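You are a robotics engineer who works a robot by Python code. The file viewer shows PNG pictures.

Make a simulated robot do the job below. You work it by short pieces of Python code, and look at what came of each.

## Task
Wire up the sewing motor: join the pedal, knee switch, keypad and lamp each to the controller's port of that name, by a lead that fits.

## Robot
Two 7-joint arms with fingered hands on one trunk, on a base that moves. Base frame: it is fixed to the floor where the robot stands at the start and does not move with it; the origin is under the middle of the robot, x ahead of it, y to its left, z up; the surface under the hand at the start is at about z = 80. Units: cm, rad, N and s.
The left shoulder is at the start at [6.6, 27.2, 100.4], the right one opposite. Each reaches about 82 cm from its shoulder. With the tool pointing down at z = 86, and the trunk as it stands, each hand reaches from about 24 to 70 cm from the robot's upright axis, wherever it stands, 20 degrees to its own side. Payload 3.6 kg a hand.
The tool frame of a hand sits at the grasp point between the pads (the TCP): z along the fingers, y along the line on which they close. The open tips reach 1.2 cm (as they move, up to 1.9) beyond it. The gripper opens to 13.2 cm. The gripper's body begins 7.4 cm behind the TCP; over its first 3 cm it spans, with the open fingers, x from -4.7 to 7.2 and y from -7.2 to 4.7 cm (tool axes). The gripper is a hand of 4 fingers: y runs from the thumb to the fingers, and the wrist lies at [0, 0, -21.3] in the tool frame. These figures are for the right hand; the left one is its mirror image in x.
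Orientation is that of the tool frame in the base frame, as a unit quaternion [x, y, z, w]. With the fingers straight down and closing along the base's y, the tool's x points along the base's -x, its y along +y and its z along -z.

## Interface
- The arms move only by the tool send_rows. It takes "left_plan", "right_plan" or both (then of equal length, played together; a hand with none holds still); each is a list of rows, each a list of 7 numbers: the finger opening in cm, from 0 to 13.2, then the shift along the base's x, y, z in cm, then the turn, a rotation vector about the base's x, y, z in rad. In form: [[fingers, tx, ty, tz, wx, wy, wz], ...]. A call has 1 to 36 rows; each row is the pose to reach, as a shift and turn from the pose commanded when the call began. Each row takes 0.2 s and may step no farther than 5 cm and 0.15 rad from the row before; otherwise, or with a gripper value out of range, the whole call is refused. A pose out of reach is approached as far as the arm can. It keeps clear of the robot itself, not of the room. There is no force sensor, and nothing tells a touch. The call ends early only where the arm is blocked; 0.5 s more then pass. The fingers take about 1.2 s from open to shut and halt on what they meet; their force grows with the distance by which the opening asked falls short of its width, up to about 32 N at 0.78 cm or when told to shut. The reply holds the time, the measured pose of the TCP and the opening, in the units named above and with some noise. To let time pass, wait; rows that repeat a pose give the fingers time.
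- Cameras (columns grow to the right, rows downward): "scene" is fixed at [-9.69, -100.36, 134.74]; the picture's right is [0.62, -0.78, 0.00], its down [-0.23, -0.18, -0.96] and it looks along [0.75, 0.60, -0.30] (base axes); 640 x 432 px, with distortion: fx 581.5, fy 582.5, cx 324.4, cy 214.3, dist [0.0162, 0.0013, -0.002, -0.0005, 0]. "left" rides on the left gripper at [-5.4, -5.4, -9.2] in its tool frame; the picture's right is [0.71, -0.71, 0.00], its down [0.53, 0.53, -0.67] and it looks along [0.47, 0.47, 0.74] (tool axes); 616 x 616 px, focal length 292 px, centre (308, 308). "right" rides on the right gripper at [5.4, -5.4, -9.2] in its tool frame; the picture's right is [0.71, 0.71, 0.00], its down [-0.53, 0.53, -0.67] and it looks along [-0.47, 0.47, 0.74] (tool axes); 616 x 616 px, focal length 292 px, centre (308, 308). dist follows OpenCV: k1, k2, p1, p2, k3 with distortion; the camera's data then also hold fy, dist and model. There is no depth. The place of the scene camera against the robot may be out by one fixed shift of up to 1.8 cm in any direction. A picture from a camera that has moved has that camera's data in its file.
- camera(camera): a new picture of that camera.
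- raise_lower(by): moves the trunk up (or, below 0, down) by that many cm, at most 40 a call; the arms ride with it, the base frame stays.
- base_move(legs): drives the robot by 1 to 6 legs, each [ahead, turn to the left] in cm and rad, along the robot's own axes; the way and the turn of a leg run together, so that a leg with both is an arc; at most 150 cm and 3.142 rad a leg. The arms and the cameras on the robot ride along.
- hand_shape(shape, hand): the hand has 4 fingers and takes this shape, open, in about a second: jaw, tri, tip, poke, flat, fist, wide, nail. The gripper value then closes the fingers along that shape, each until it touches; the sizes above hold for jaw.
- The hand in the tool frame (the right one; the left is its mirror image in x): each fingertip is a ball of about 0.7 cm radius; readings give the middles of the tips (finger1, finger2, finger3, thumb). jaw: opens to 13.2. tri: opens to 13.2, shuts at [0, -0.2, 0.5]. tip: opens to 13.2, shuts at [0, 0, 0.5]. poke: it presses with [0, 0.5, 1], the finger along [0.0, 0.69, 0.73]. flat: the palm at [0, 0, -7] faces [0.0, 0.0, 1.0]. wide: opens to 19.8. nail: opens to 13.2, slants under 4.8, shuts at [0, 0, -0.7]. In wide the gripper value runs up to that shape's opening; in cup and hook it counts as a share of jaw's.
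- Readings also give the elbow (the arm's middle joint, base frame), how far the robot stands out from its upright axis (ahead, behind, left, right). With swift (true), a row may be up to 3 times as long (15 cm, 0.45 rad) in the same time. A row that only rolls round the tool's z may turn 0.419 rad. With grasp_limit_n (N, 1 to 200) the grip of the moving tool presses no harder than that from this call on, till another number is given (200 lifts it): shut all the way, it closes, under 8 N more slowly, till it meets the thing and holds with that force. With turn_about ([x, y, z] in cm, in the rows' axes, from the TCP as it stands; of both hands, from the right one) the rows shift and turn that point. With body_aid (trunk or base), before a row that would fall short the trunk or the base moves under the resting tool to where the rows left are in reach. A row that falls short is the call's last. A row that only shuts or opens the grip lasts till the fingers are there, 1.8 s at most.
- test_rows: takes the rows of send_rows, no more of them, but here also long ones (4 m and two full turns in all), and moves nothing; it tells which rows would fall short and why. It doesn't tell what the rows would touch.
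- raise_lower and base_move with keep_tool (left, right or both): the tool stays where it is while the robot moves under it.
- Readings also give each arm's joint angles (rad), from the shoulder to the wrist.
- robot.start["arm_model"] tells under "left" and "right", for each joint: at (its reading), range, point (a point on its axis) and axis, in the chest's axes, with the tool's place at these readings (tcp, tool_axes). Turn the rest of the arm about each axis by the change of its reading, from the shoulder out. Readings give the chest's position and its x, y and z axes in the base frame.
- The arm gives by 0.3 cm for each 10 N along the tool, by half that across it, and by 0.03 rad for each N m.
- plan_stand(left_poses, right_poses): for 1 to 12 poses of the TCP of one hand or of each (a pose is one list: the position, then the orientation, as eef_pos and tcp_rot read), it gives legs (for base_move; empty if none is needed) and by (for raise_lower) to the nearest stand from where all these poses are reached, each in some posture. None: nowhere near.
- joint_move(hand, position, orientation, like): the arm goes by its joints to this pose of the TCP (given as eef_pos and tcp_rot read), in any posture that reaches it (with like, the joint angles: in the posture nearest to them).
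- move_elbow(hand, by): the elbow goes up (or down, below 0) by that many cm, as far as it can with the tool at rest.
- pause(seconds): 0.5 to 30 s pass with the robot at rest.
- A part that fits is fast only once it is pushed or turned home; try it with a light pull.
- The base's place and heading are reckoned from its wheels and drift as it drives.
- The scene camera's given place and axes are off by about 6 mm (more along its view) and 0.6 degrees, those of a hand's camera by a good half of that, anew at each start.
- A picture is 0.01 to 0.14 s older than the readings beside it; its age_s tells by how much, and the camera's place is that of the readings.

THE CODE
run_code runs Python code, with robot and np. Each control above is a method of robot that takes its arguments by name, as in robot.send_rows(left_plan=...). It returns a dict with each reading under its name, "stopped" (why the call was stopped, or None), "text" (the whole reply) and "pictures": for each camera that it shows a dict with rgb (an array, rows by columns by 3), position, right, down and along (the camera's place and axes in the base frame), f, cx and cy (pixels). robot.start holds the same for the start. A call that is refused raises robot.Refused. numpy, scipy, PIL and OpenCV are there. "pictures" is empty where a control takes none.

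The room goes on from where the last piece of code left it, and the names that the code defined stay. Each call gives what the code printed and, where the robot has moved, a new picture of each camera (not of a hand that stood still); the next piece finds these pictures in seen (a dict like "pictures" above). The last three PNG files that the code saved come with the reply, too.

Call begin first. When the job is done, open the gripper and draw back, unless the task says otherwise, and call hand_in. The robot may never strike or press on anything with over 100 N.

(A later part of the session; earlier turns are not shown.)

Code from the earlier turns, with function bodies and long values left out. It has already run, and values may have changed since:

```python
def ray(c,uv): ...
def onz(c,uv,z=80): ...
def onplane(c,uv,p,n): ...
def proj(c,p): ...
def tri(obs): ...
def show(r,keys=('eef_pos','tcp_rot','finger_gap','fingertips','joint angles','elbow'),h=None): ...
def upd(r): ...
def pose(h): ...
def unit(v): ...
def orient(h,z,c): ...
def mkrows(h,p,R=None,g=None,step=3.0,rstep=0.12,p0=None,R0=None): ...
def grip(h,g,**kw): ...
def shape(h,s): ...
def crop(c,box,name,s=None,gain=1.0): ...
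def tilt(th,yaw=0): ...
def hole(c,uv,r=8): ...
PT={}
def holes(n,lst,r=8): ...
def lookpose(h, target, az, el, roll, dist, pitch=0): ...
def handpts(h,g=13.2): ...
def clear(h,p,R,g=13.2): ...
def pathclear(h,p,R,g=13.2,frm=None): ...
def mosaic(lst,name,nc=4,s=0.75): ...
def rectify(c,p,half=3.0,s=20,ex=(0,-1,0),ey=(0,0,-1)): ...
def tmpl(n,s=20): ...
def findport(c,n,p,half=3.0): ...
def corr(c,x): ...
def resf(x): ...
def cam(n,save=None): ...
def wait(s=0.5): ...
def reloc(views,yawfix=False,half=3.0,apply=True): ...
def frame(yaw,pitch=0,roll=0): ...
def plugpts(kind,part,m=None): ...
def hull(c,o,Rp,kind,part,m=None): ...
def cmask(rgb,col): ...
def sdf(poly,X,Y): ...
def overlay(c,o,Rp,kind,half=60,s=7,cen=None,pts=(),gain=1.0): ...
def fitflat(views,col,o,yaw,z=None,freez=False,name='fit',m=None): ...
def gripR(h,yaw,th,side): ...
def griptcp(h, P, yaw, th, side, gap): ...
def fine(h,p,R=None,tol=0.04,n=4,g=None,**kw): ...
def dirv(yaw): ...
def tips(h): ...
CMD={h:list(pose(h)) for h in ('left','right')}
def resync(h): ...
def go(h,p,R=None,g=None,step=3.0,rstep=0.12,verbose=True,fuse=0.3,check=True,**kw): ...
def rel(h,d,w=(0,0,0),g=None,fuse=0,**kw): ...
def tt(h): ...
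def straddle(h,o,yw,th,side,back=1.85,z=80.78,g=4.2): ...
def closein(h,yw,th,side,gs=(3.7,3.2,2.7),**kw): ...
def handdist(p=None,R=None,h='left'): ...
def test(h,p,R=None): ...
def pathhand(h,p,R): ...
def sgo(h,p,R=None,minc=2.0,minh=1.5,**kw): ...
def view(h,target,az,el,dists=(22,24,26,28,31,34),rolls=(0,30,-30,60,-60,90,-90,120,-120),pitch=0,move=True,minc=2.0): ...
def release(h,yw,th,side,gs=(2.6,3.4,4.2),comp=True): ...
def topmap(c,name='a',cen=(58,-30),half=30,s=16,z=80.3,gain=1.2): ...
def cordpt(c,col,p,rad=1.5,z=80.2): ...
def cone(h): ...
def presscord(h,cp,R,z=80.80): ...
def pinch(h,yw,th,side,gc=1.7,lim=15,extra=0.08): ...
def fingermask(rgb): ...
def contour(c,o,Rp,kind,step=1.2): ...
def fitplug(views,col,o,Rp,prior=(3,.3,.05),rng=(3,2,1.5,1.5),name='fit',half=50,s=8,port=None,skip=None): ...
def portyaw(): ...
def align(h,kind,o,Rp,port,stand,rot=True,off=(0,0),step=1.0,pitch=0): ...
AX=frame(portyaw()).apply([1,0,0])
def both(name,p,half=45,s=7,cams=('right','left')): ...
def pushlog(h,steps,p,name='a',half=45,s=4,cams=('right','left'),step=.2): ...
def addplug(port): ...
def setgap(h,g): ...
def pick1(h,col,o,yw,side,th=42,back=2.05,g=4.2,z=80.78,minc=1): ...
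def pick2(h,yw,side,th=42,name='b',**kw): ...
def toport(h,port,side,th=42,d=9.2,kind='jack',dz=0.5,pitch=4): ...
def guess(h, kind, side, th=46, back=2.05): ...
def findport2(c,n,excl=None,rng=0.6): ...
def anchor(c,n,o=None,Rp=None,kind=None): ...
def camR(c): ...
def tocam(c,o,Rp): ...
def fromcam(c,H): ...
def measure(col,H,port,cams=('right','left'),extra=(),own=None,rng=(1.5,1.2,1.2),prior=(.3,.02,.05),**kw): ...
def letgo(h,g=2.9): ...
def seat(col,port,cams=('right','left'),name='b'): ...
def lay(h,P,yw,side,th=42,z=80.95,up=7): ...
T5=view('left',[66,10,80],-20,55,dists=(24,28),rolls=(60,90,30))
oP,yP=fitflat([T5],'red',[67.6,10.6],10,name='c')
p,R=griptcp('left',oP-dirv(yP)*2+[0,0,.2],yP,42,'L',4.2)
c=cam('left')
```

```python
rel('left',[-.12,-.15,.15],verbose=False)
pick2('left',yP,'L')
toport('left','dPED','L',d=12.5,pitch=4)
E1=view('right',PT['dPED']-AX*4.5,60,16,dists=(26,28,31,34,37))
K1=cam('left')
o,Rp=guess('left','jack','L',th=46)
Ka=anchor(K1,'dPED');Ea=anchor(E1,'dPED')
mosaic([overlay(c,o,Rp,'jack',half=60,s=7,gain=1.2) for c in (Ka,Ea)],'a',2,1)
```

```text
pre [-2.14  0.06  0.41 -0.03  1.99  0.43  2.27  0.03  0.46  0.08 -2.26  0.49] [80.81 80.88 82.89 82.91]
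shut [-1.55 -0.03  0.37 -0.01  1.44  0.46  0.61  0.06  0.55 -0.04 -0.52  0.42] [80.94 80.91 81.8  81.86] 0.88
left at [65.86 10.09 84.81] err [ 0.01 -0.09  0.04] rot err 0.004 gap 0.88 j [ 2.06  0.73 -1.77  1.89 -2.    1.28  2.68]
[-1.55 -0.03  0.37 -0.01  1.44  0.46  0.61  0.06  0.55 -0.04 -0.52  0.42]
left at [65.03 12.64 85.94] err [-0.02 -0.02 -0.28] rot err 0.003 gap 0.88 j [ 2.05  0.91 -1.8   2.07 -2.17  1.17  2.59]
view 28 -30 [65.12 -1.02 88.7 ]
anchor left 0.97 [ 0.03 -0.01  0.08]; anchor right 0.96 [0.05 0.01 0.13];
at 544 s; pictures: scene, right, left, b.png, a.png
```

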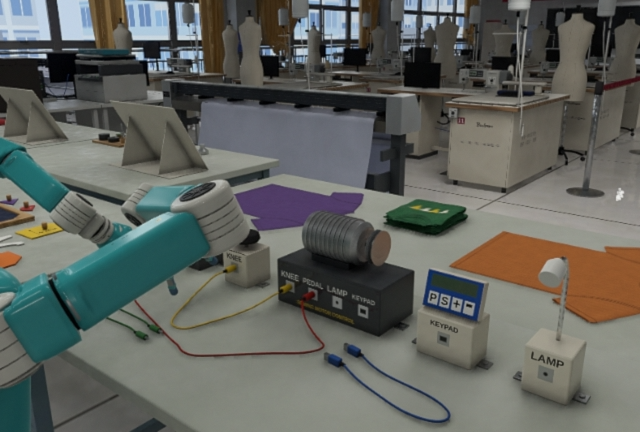

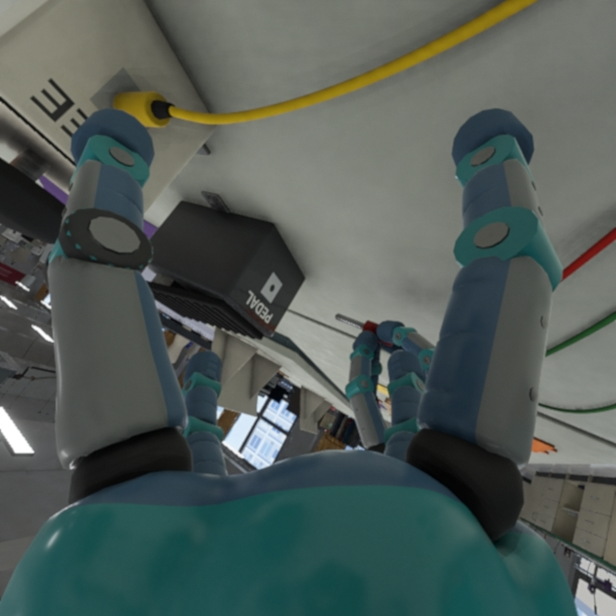

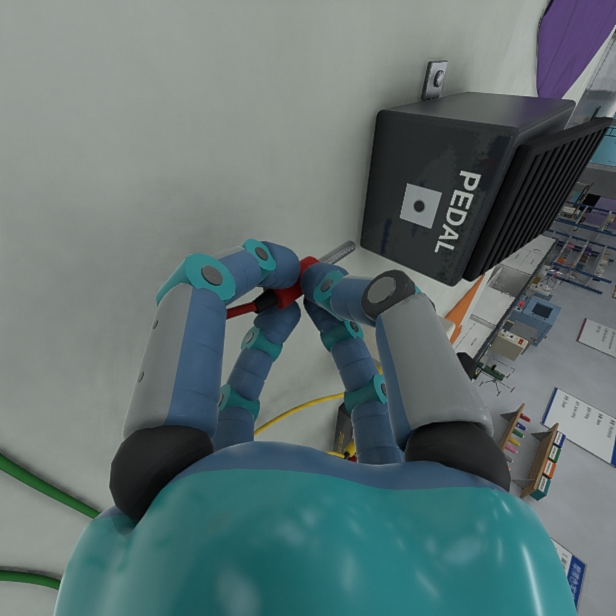

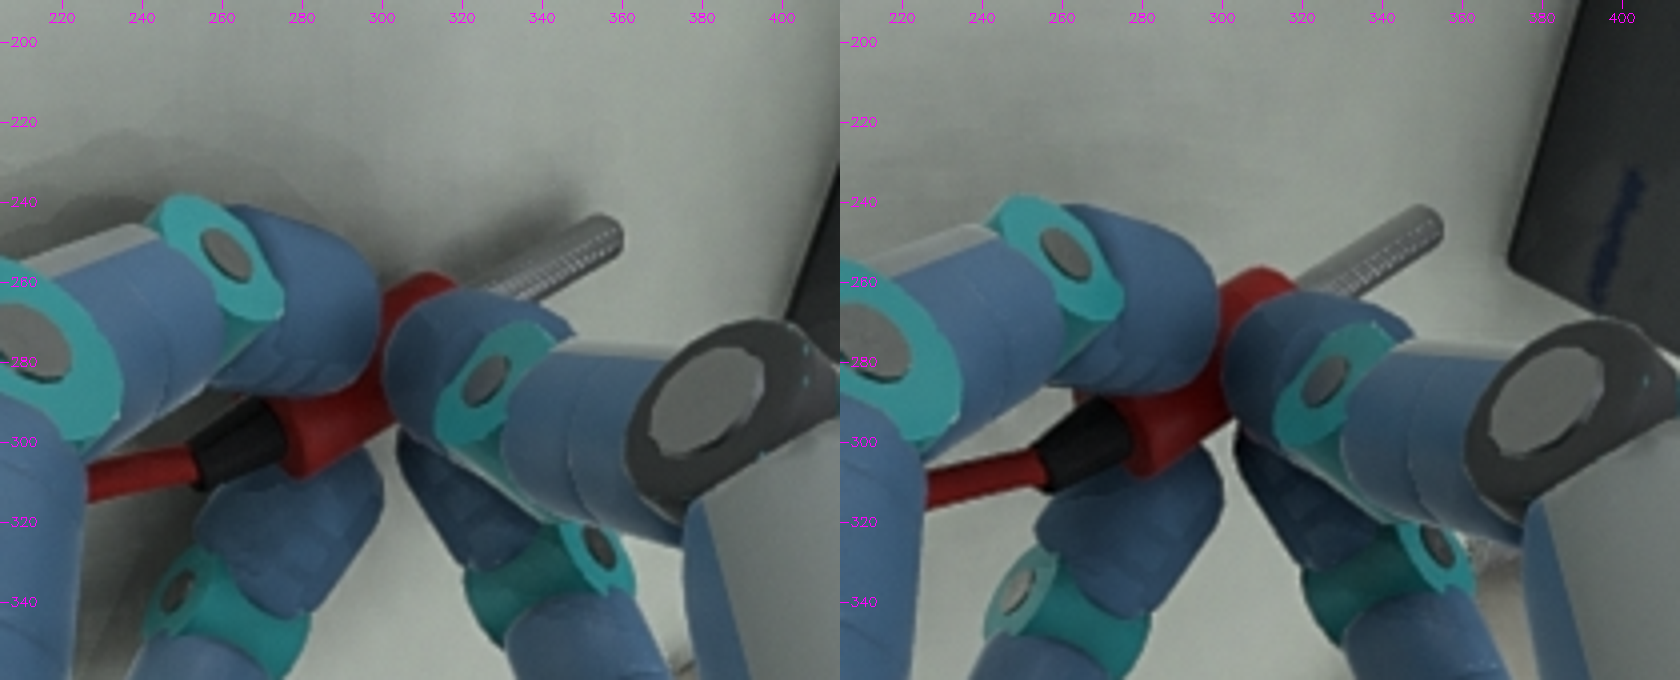

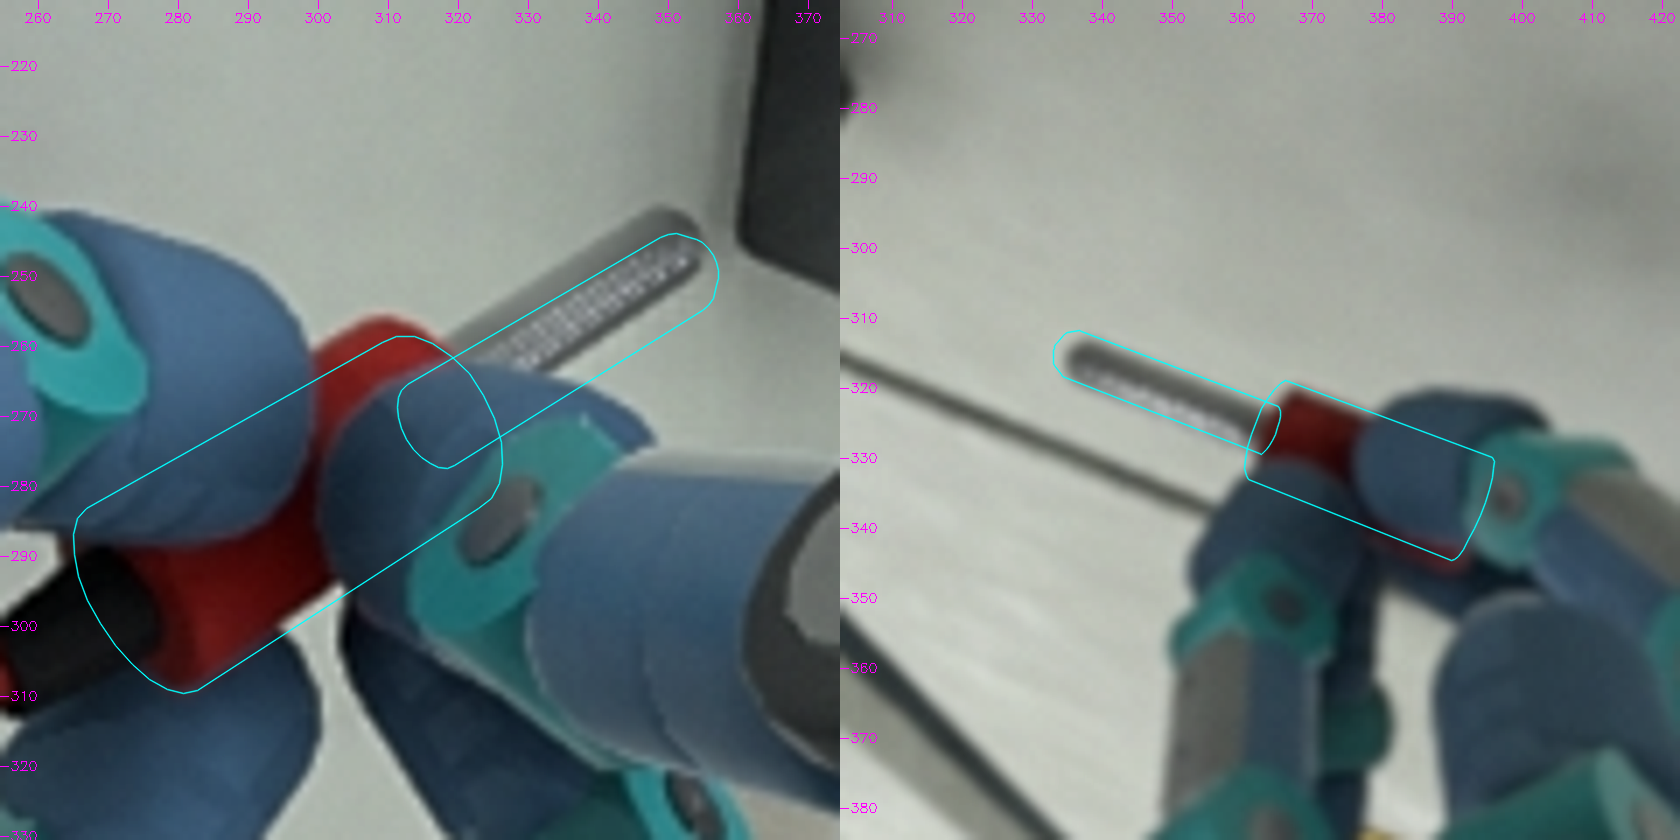

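```python
tp,res=tri([(Ka,(353.8,243.5)),(Ea,(335,315.5))]);print(tp,res)
Rp=frame(np.radians(0.5),np.radians(-1))
o,Rp=fitplug([Ka,Ea],'red',tp-Rp.apply([3,0,0]),Rp,rng=(2,1.5,1.2),port='dPED',half=50,s=7,name='a')
H=tocam(Ka,o,Rp)
o,Rp=align('left','jack',o,Rp,'dPED',0.9);wait(.5)
o,Rp,vs=measure('red',H,'dPED',cams=('left','right'),name='b',own=K1,half=45)
```

```text
[69.68 12.87 84.87] [array([-0.08, -0.  ]), array([-0.04,  0.02])]
plug front [66.59 12.83 84.91] tip [69.59 12.86 84.85] yaw 0.5 pitch -1.1 roll 0.0 rms 0.33 [{'body': 25, 'pin': 65}, {'body': 12, 'pin': 59}]
tip - port [-7.61  0.4   0.22]
left at [71.84 12.47 85.83] err [0.11 0.08 0.01] rot err 0.004 gap 0.87 j [ 2.02  0.85 -1.82  1.81 -2.15  1.02  2.43]
anchor left 0.95 [ 0.06 -0.02  0.12]; anchor right 0.96 [ 0.08 -0.01  0.14]; 
own camera alone: tip [-0.86  0.07  0.14]
plug front [73.43 12.51 84.69] tip [76.43 12.47 84.68] yaw -0.8 pitch -0.2 roll -0.1 rms 0.27 [{'body': 20, 'pin': 63}, {'body': 7, 'pin': 39}]
tip - port [-0.77  0.    0.05]
in port frame: tip [-0.77 -0.01  0.05] front [-3.77 -0.01  0.06]
at 547 s; pictures: scene, left, a.png, b.png, now.png
```

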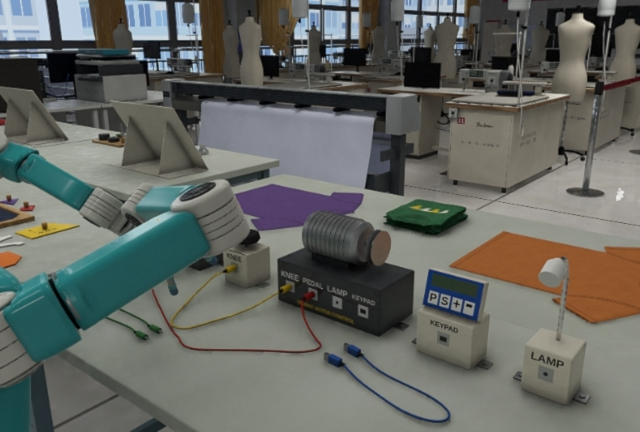

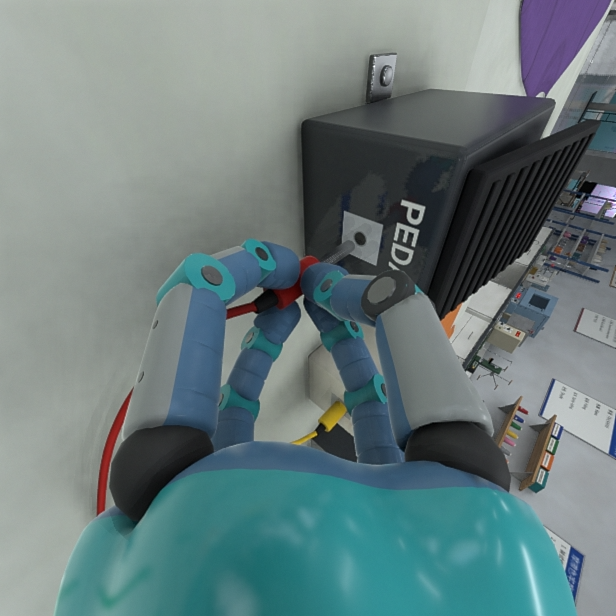

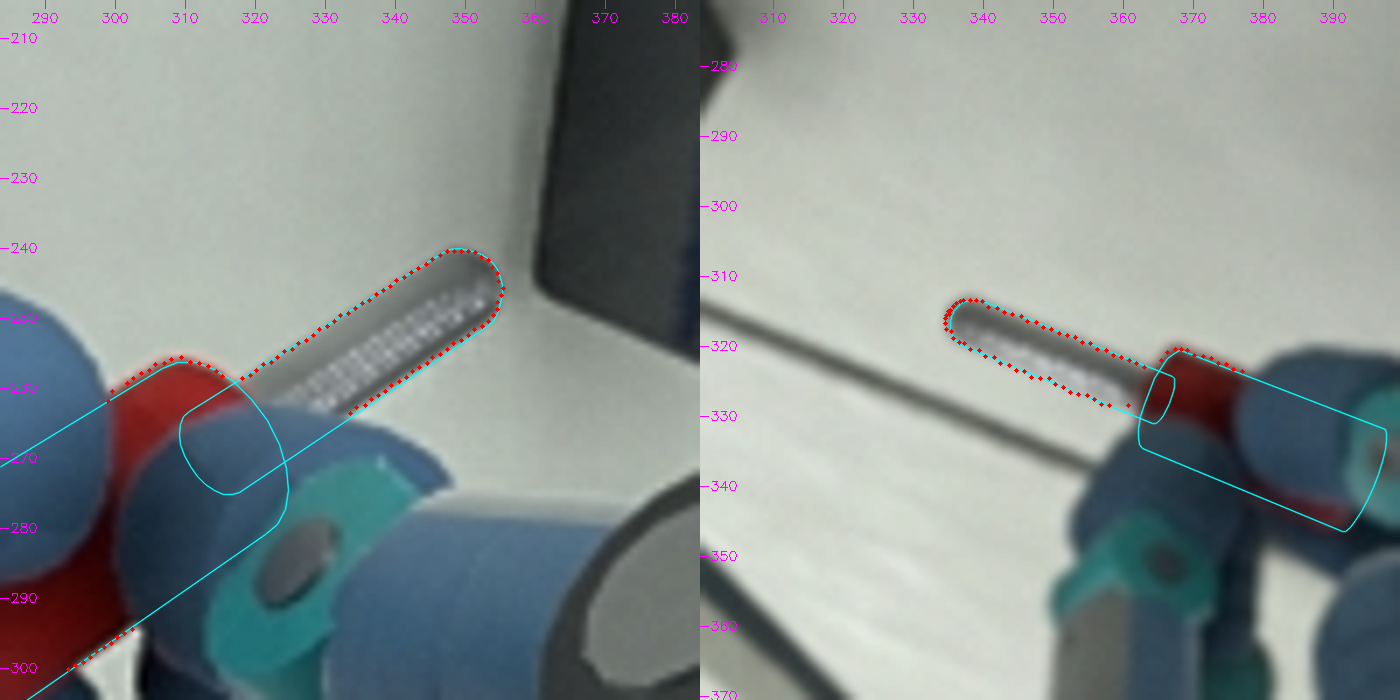

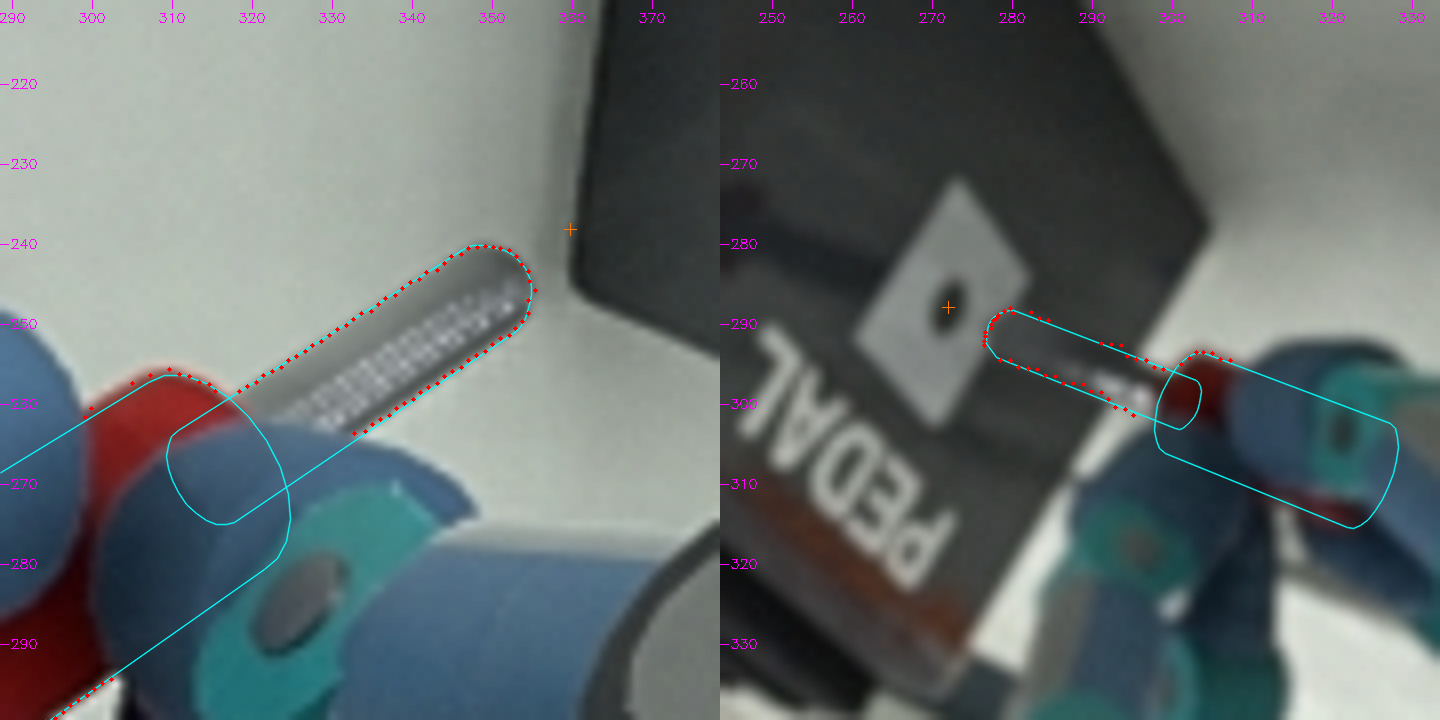

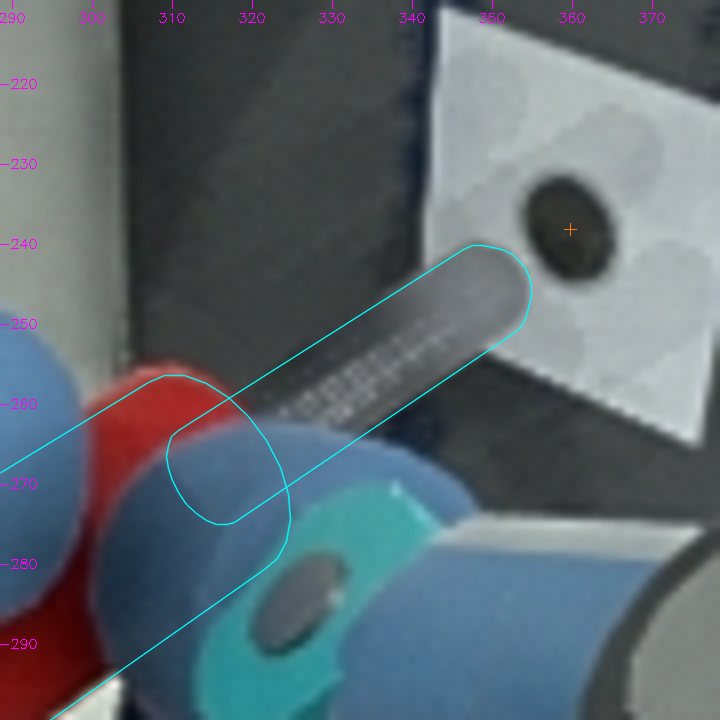

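```python
o,Rp=align('left','jack',o,Rp,'dPED',0.1,rot=False)
pushlog('left',[.4,.4,.6],PT['dPED']-AX*1.0,half=55,s=4,name='b',cams=('left','right'))
```

```text
left at [72.37 12.54 85.99] err [-0.03  0.16  0.22] rot err 0.003 gap 0.87 j [ 2.01  0.84 -1.81  1.78 -2.14  1.01  2.41]
d 0.4 err [-0.01  0.01  0.08] rot [0.29 0.06 0.17] [-1.55 -0.03  0.37 -0.01  1.44  0.46  0.61  0.06  0.55 -0.04 -0.52  0.42]
d 0.4 err [-0.03 -0.1   0.09] rot [0.29 0.06 0.17] [-1.55 -0.03  0.37 -0.01  1.44  0.46  0.61  0.06  0.55 -0.04 -0.52  0.42]
d 0.6 err [-0.26  0.12  0.01] rot [ 0.38 -0.05  0.41] [-1.55 -0.03  0.37  0.    1.5   0.29  0.61  0.06  0.55  0.   -0.4   0.34]
at 552 s; pictures: scene, left, b.png
```

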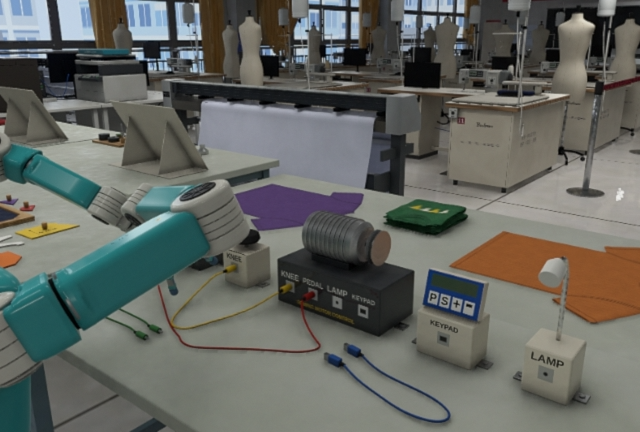

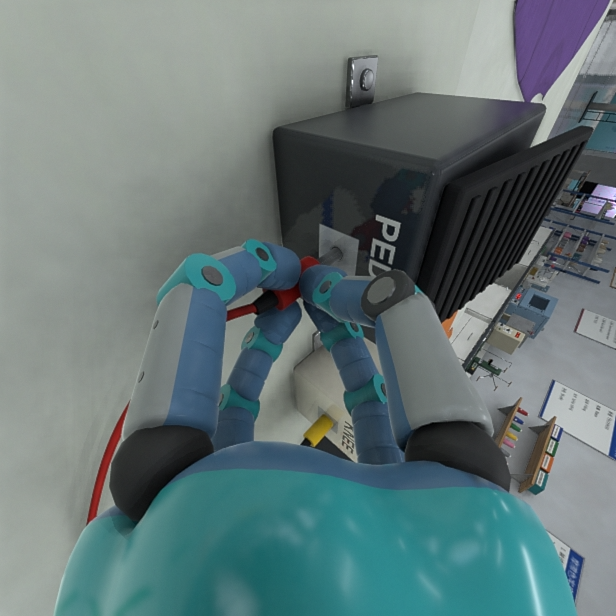

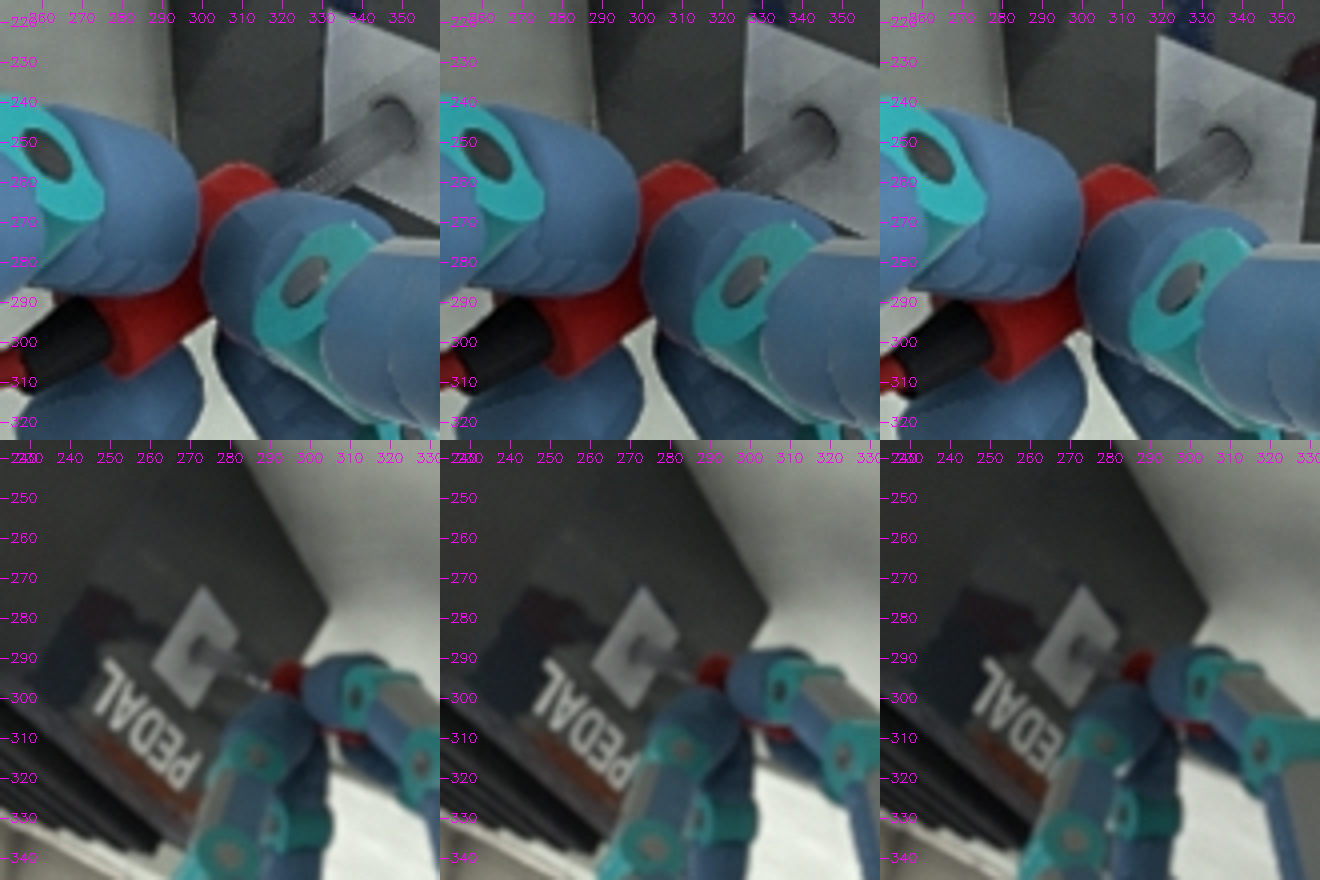

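```python
pushlog('left',[.9,.8,.4,.25,.2],PT['dPED']-AX*1.0,half=40,s=4,name='b',cams=('left','right'))
```

```text
d 0.9 err [-0.28  0.    0.05] rot [0.31 0.57 0.06] [-1.54 -0.01  0.34  0.    1.5   0.29  0.61  0.06  0.55  0.   -0.4   0.34]
d 0.8 err [-0.32 -0.    0.05] rot [0.31 0.57 0.06] [-1.54 -0.01  0.34  0.    1.5   0.29  0.61  0.06  0.55  0.   -0.4   0.34]
d 0.4 err [-0.34  0.02 -0.03] rot [0.24 0.54 0.23] [-1.54 -0.01  0.34  0.    1.5   0.29  0.61  0.06  0.55  0.   -0.4   0.34]
d 0.25 err [-0.5  -0.03  0.06] rot [0.24 0.54 0.23] [-1.54 -0.01  0.34  0.    1.5   0.29  0.61  0.06  0.55  0.   -0.4   0.34]
d 0.2 err [-0.66 -0.03  0.05] rot [0.31 0.71 0.26] [-1.54 -0.01  0.34  0.    1.5   0.29  0.61  0.06  0.55  0.   -0.4   0.34]
at 560 s; pictures: scene, left, b.png
```

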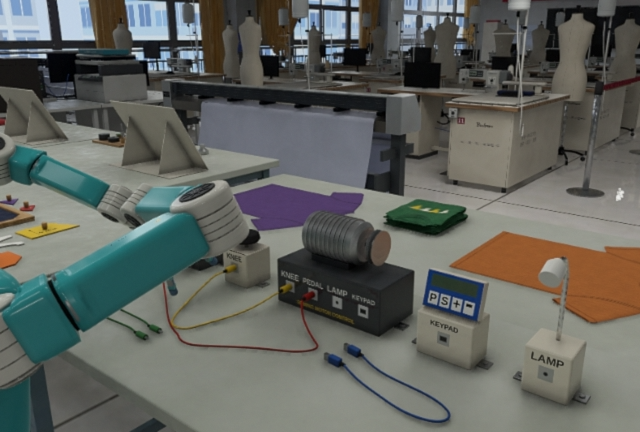

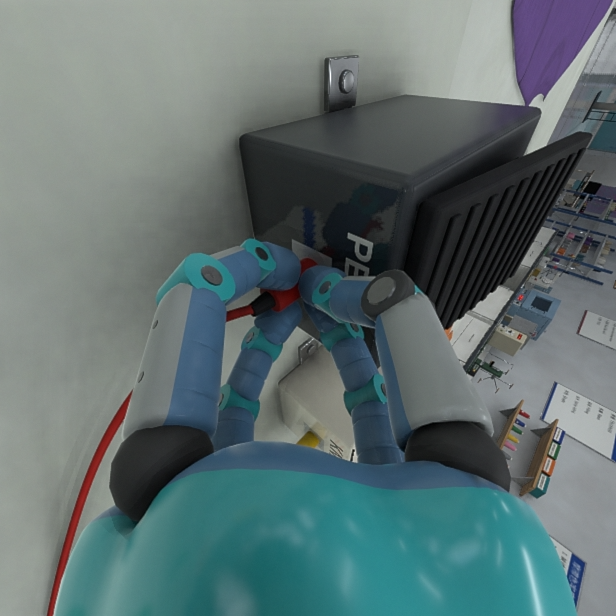

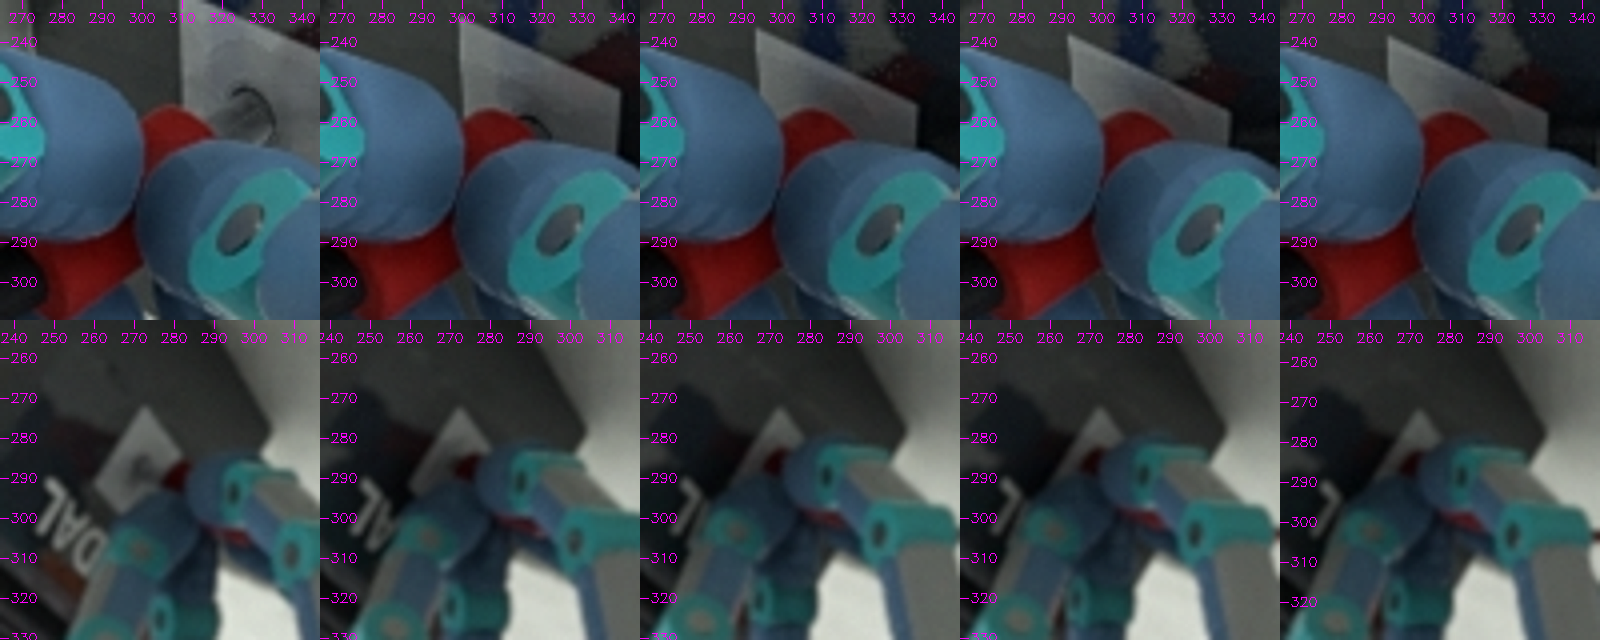

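```python
pushlog('left',[-.85,.8],PT['dPED']-AX*1.0,half=40,s=6,name='a',cams=('left','right'))
letgo('left');addplug('dPED')
vs=seat('red','dPED',cams=('left','right'))
```

```text
d -0.85 err [0.09 0.03 0.03] rot [ 0.22 -0.11  0.14] [-1.46  0.01  0.33 -0.14  1.45  0.42  0.61  0.06  0.55  0.   -0.4   0.34]
d 0.8 err [-0.6   0.05  0.04] rot [0.31 0.71 0.26] [-1.5  -0.02  0.4  -0.08  1.55  0.32  0.61  0.06  0.55  0.01 -0.28  0.28]
open [-2.42  0.01  0.63  0.01  2.41  0.5   1.46  0.03  0.16 -0.05 -1.4   0.21] [-0.56 -0.04 -0.1 ]
[-2.42  0.01  0.63 -0.01  2.42  0.64  2.28 -0.08  0.56  0.02 -2.12  0.32]
left at [69.58 12.51 91.47] err [-0.02  0.08 -0.05] rot err 0.003 gap 3.51 j [ 2.13  0.92 -1.77  1.88 -2.02  1.08  2.37]
anchor left 0.94 [0.05 0.06 0.02]; anchor right 0.96 [0.04 0.05 0.24];
at 570 s; pictures: scene, left, a.png, b.png
```

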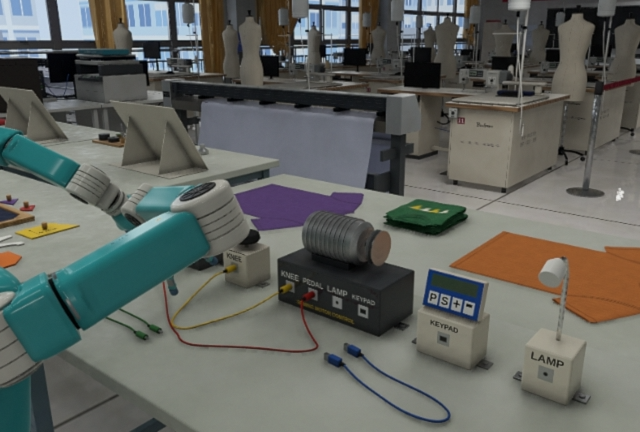

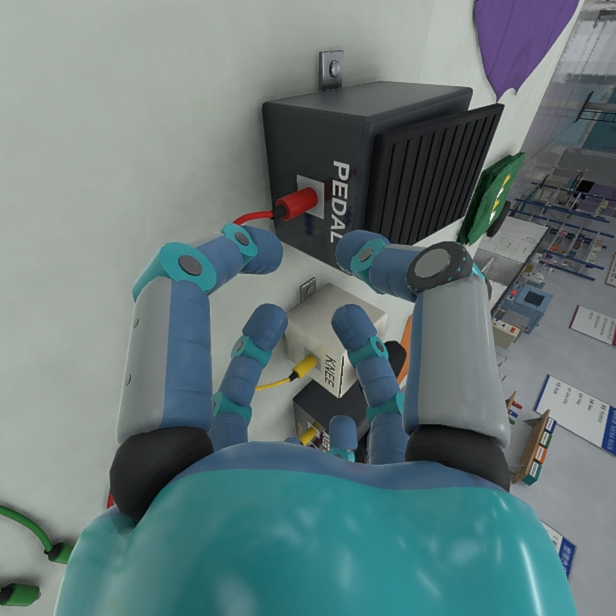

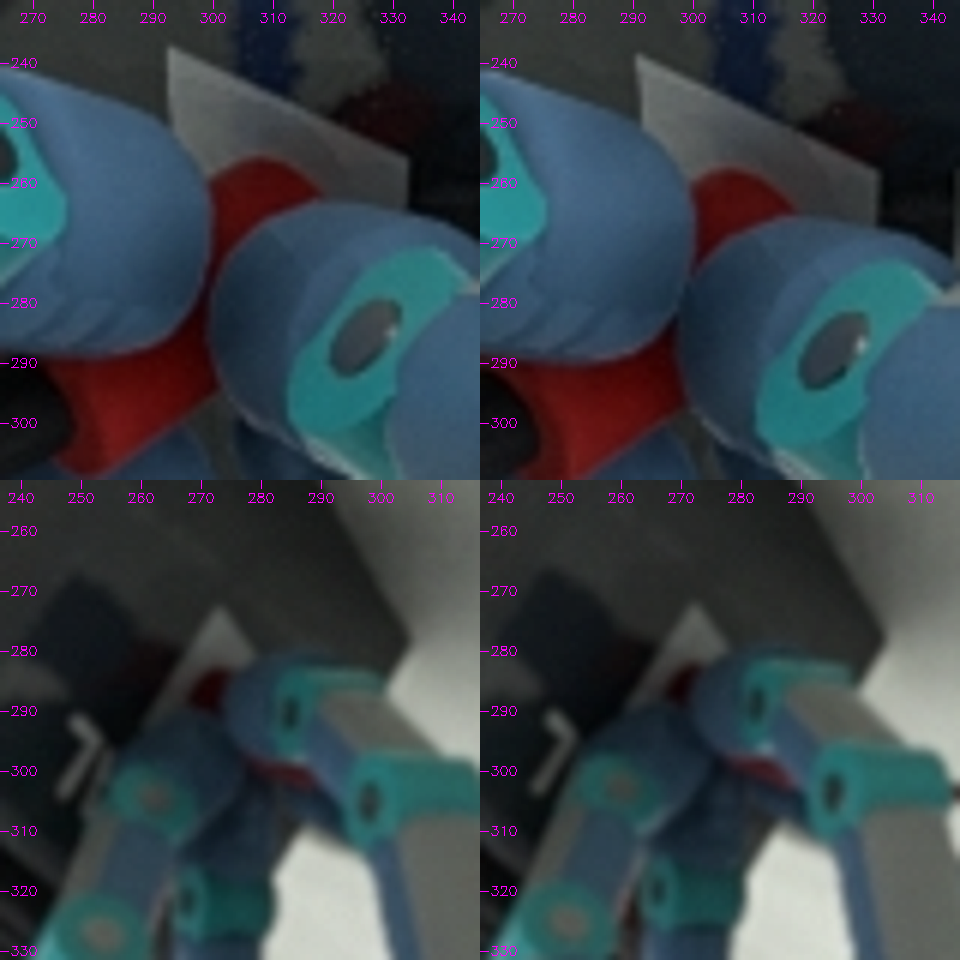

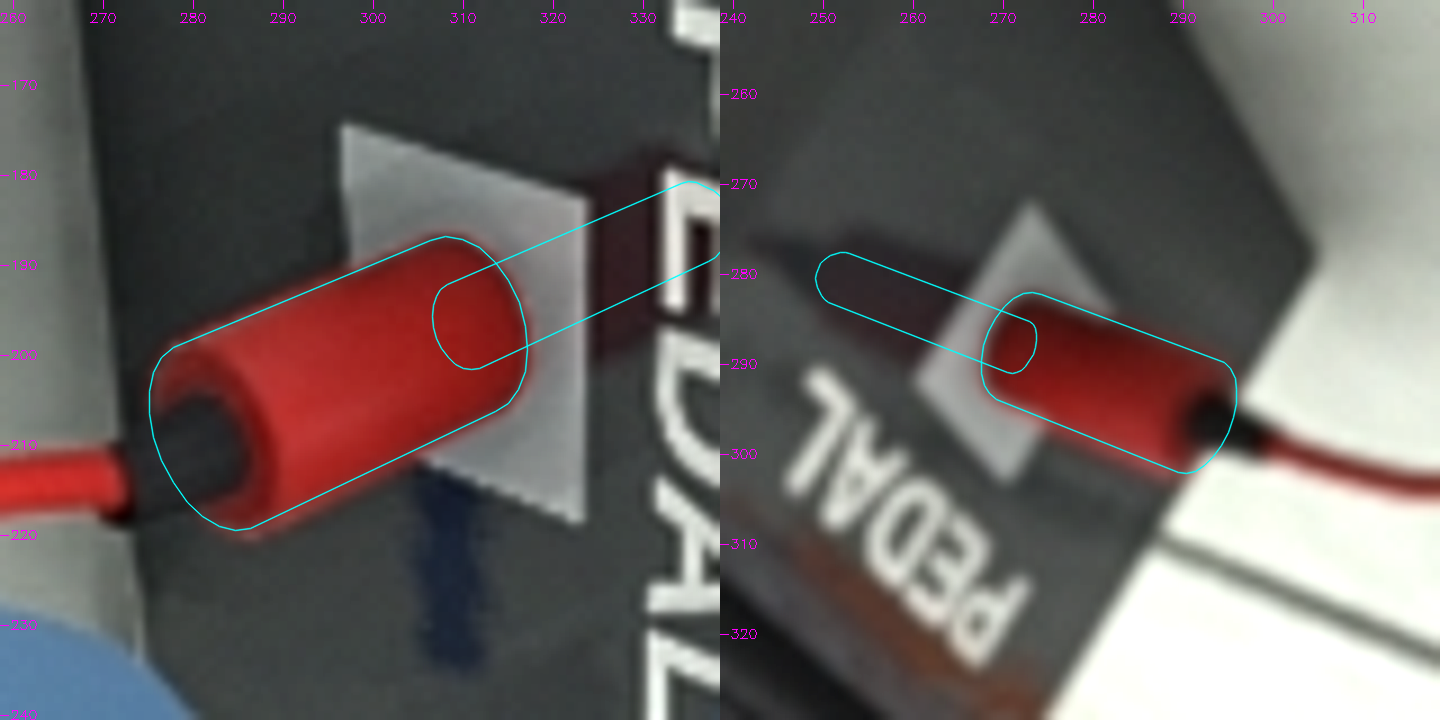

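```python
rel('left',[-10,14,10])
setgap('left',13.2)
rel('right',[-5,-14,10])
T6=view('right',[55,-35,80],0,70,dists=(42,),rolls=(0,30,-30))
topmap(T6,'a',cen=(56,-38),half=34,s=14);
T7=view('right',[49,-11,80],-40,55,dists=(22,24,28),rolls=(0,30,-30))
topmap(T7,'b',cen=(50,-10),half=12,s=36);
```

```text
left at [ 59.4   26.2  101.38] err [-0.2  -0.23 -0.14] rot err 0.004 gap 3.51 j [ 2.36  1.52 -1.73  2.24 -1.74  1.18  2.03]
right at [ 60.19 -14.85  98.75] err [ 0.03  0.23 -0.04] rot err 0.004 gap 13.16 j [ 2.07  1.29 -1.42  2.09  1.57 -1.06 -0.76]
view 42 0 [ 44.32 -35.   108.09]
view 22 0 [44.32 -7.07 87.99]
at 581 s; pictures: scene, right, left, a.png, b.png
```

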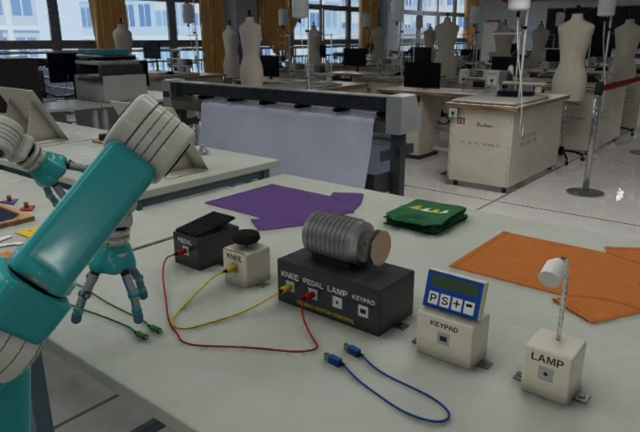

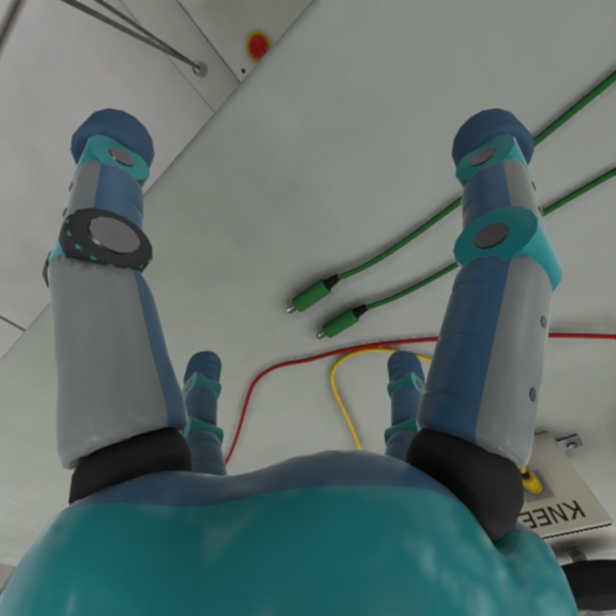

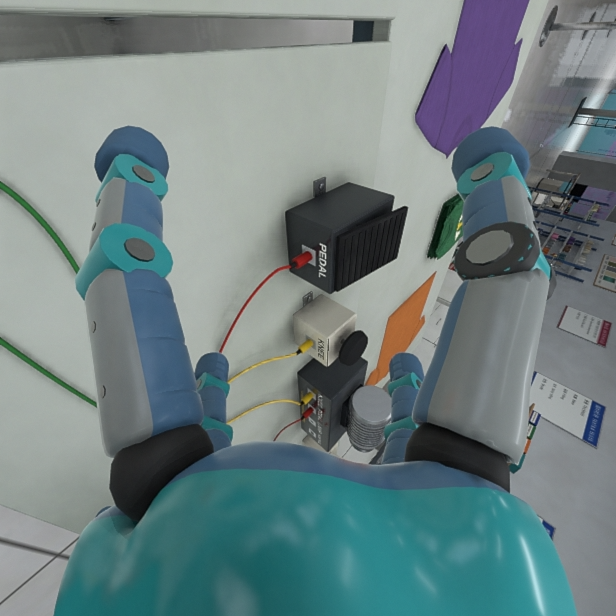

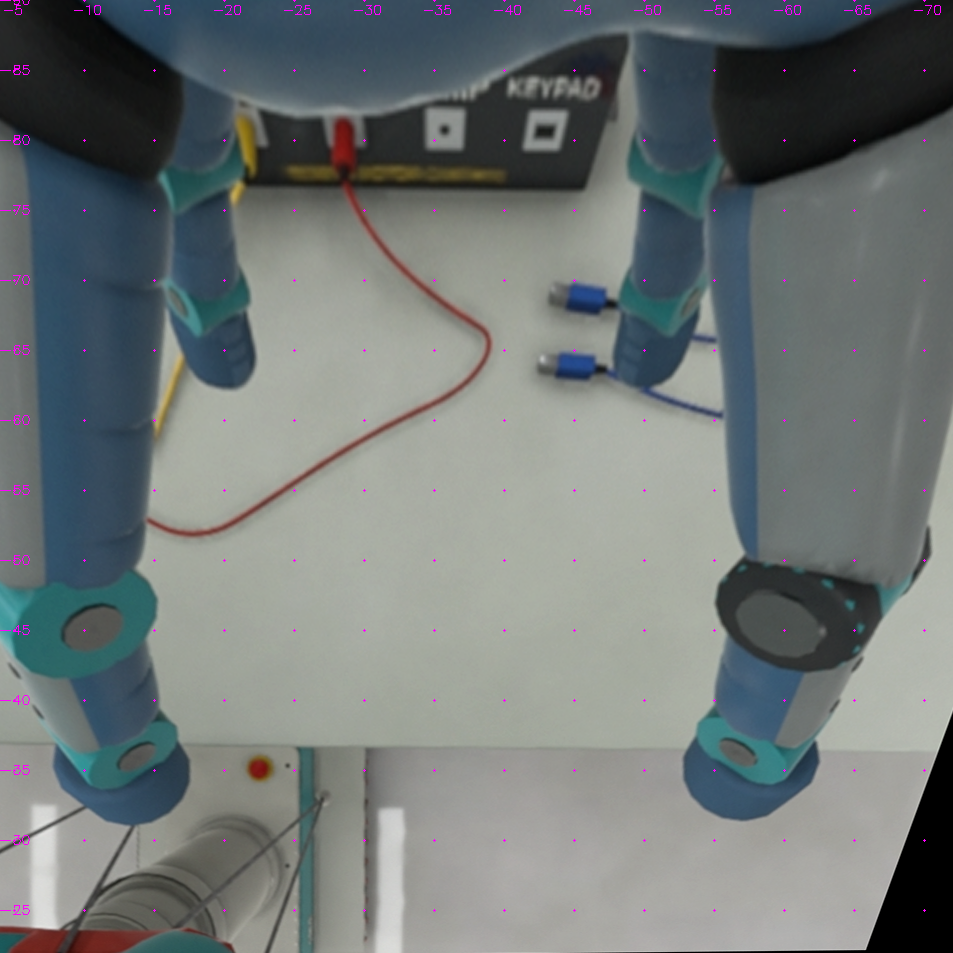

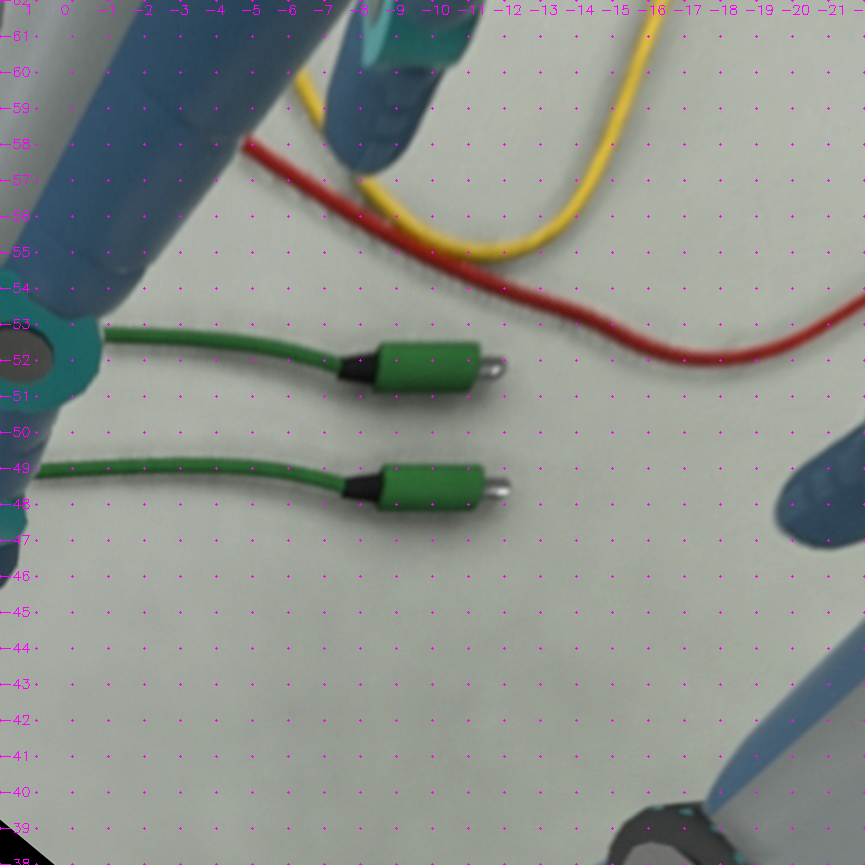

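```python
oG,yG=fitflat([T7],'green',[48.2,-11.1],-90,name='c')
p,R=griptcp('right',oG-dirv(yG)*2+[0,0,.2],yG,42,'R',4.2);print(test('right',p,R).split('\n')[0][:300])
c=pick1('right','green',oG,yG,'R',g=3.7,back=2.0)
```

```text
green front centre [ 48.31 -11.11  80.55] yaw -90.3
every row is in reach
right at [48.28 -9.99 88.08] err [-0.04  0.1  -0.02] rot err 0.004 gap 3.68 j [ 2.46  0.34 -2.    1.66  2.25 -1.65  0.58]
right at [48.42 -9.99 82.34] err [0.1  0.1  0.01] rot err 0.001 gap 3.68 j [ 2.37  0.27 -2.04  1.66  2.2  -1.56  0.64]
[ 46.56  -8.99  80.75  50.09  -8.96  80.76  50.3  -11.6   83.21  46.63 -11.64  83.12]
at 590 s; pictures: scene, right, c.png, a.png
```

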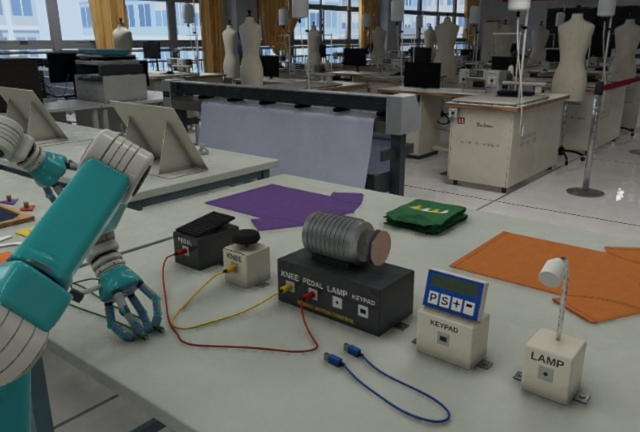

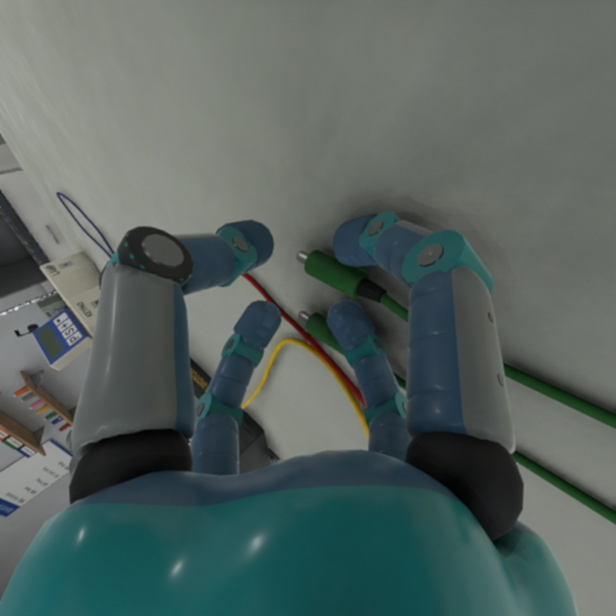

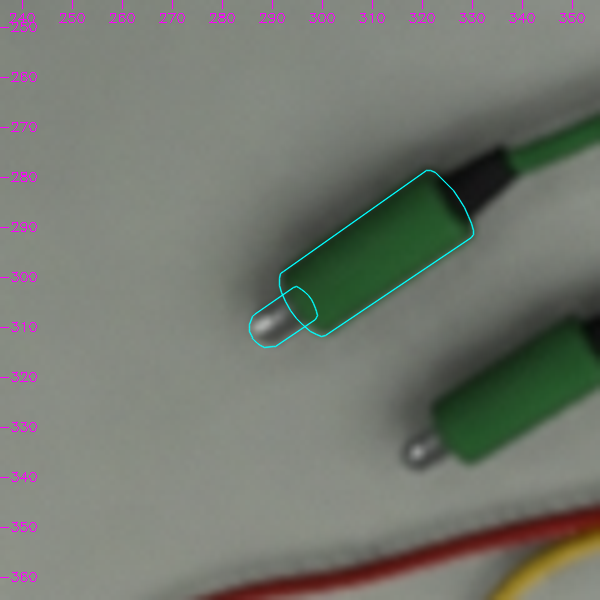

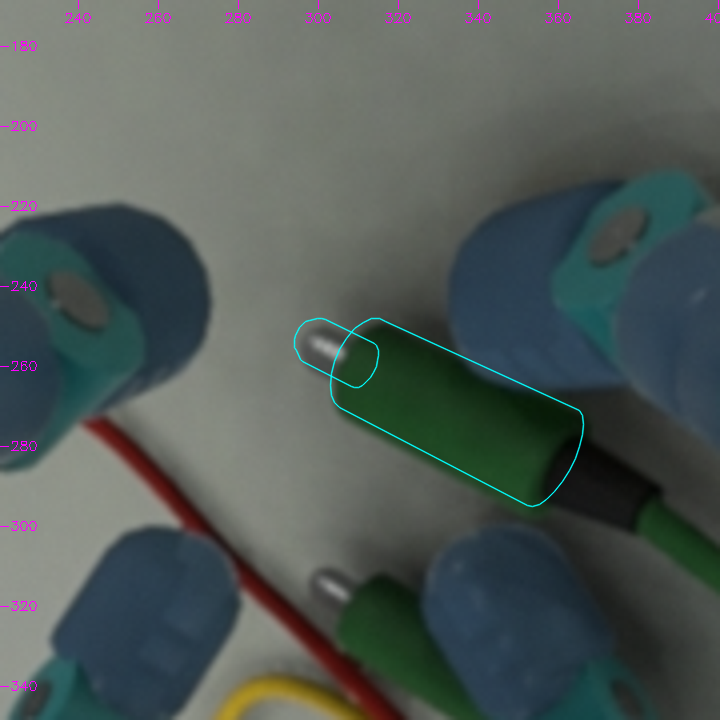

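```python
pick2('right',yG,'R',gc=1.45)
```

```text
pre [ 1.99 -0.03  0.39  0.01  2.    0.38 -2.25 -0.01  0.53 -0.03 -2.3   0.51] [80.79 80.78 82.69 82.73]
shut [ 1.28 -0.15  0.41 -0.06  1.4   0.34 -0.59  0.03  0.54 -0.01 -0.54  0.4 ] [80.89 80.84 81.6  81.69] 0.74
right at [48.31 -9.5  84.89] err [-0.01  0.    0.17] rot err 0.002 gap 0.74 j [ 2.4   0.28 -2.02  1.65  2.23 -1.6   0.61]
[ 1.28 -0.15  0.41 -0.06  1.4   0.34 -0.59  0.03  0.54 -0.01 -0.54  0.4 ]
at 596 s; pictures: scene, right, b.png
```

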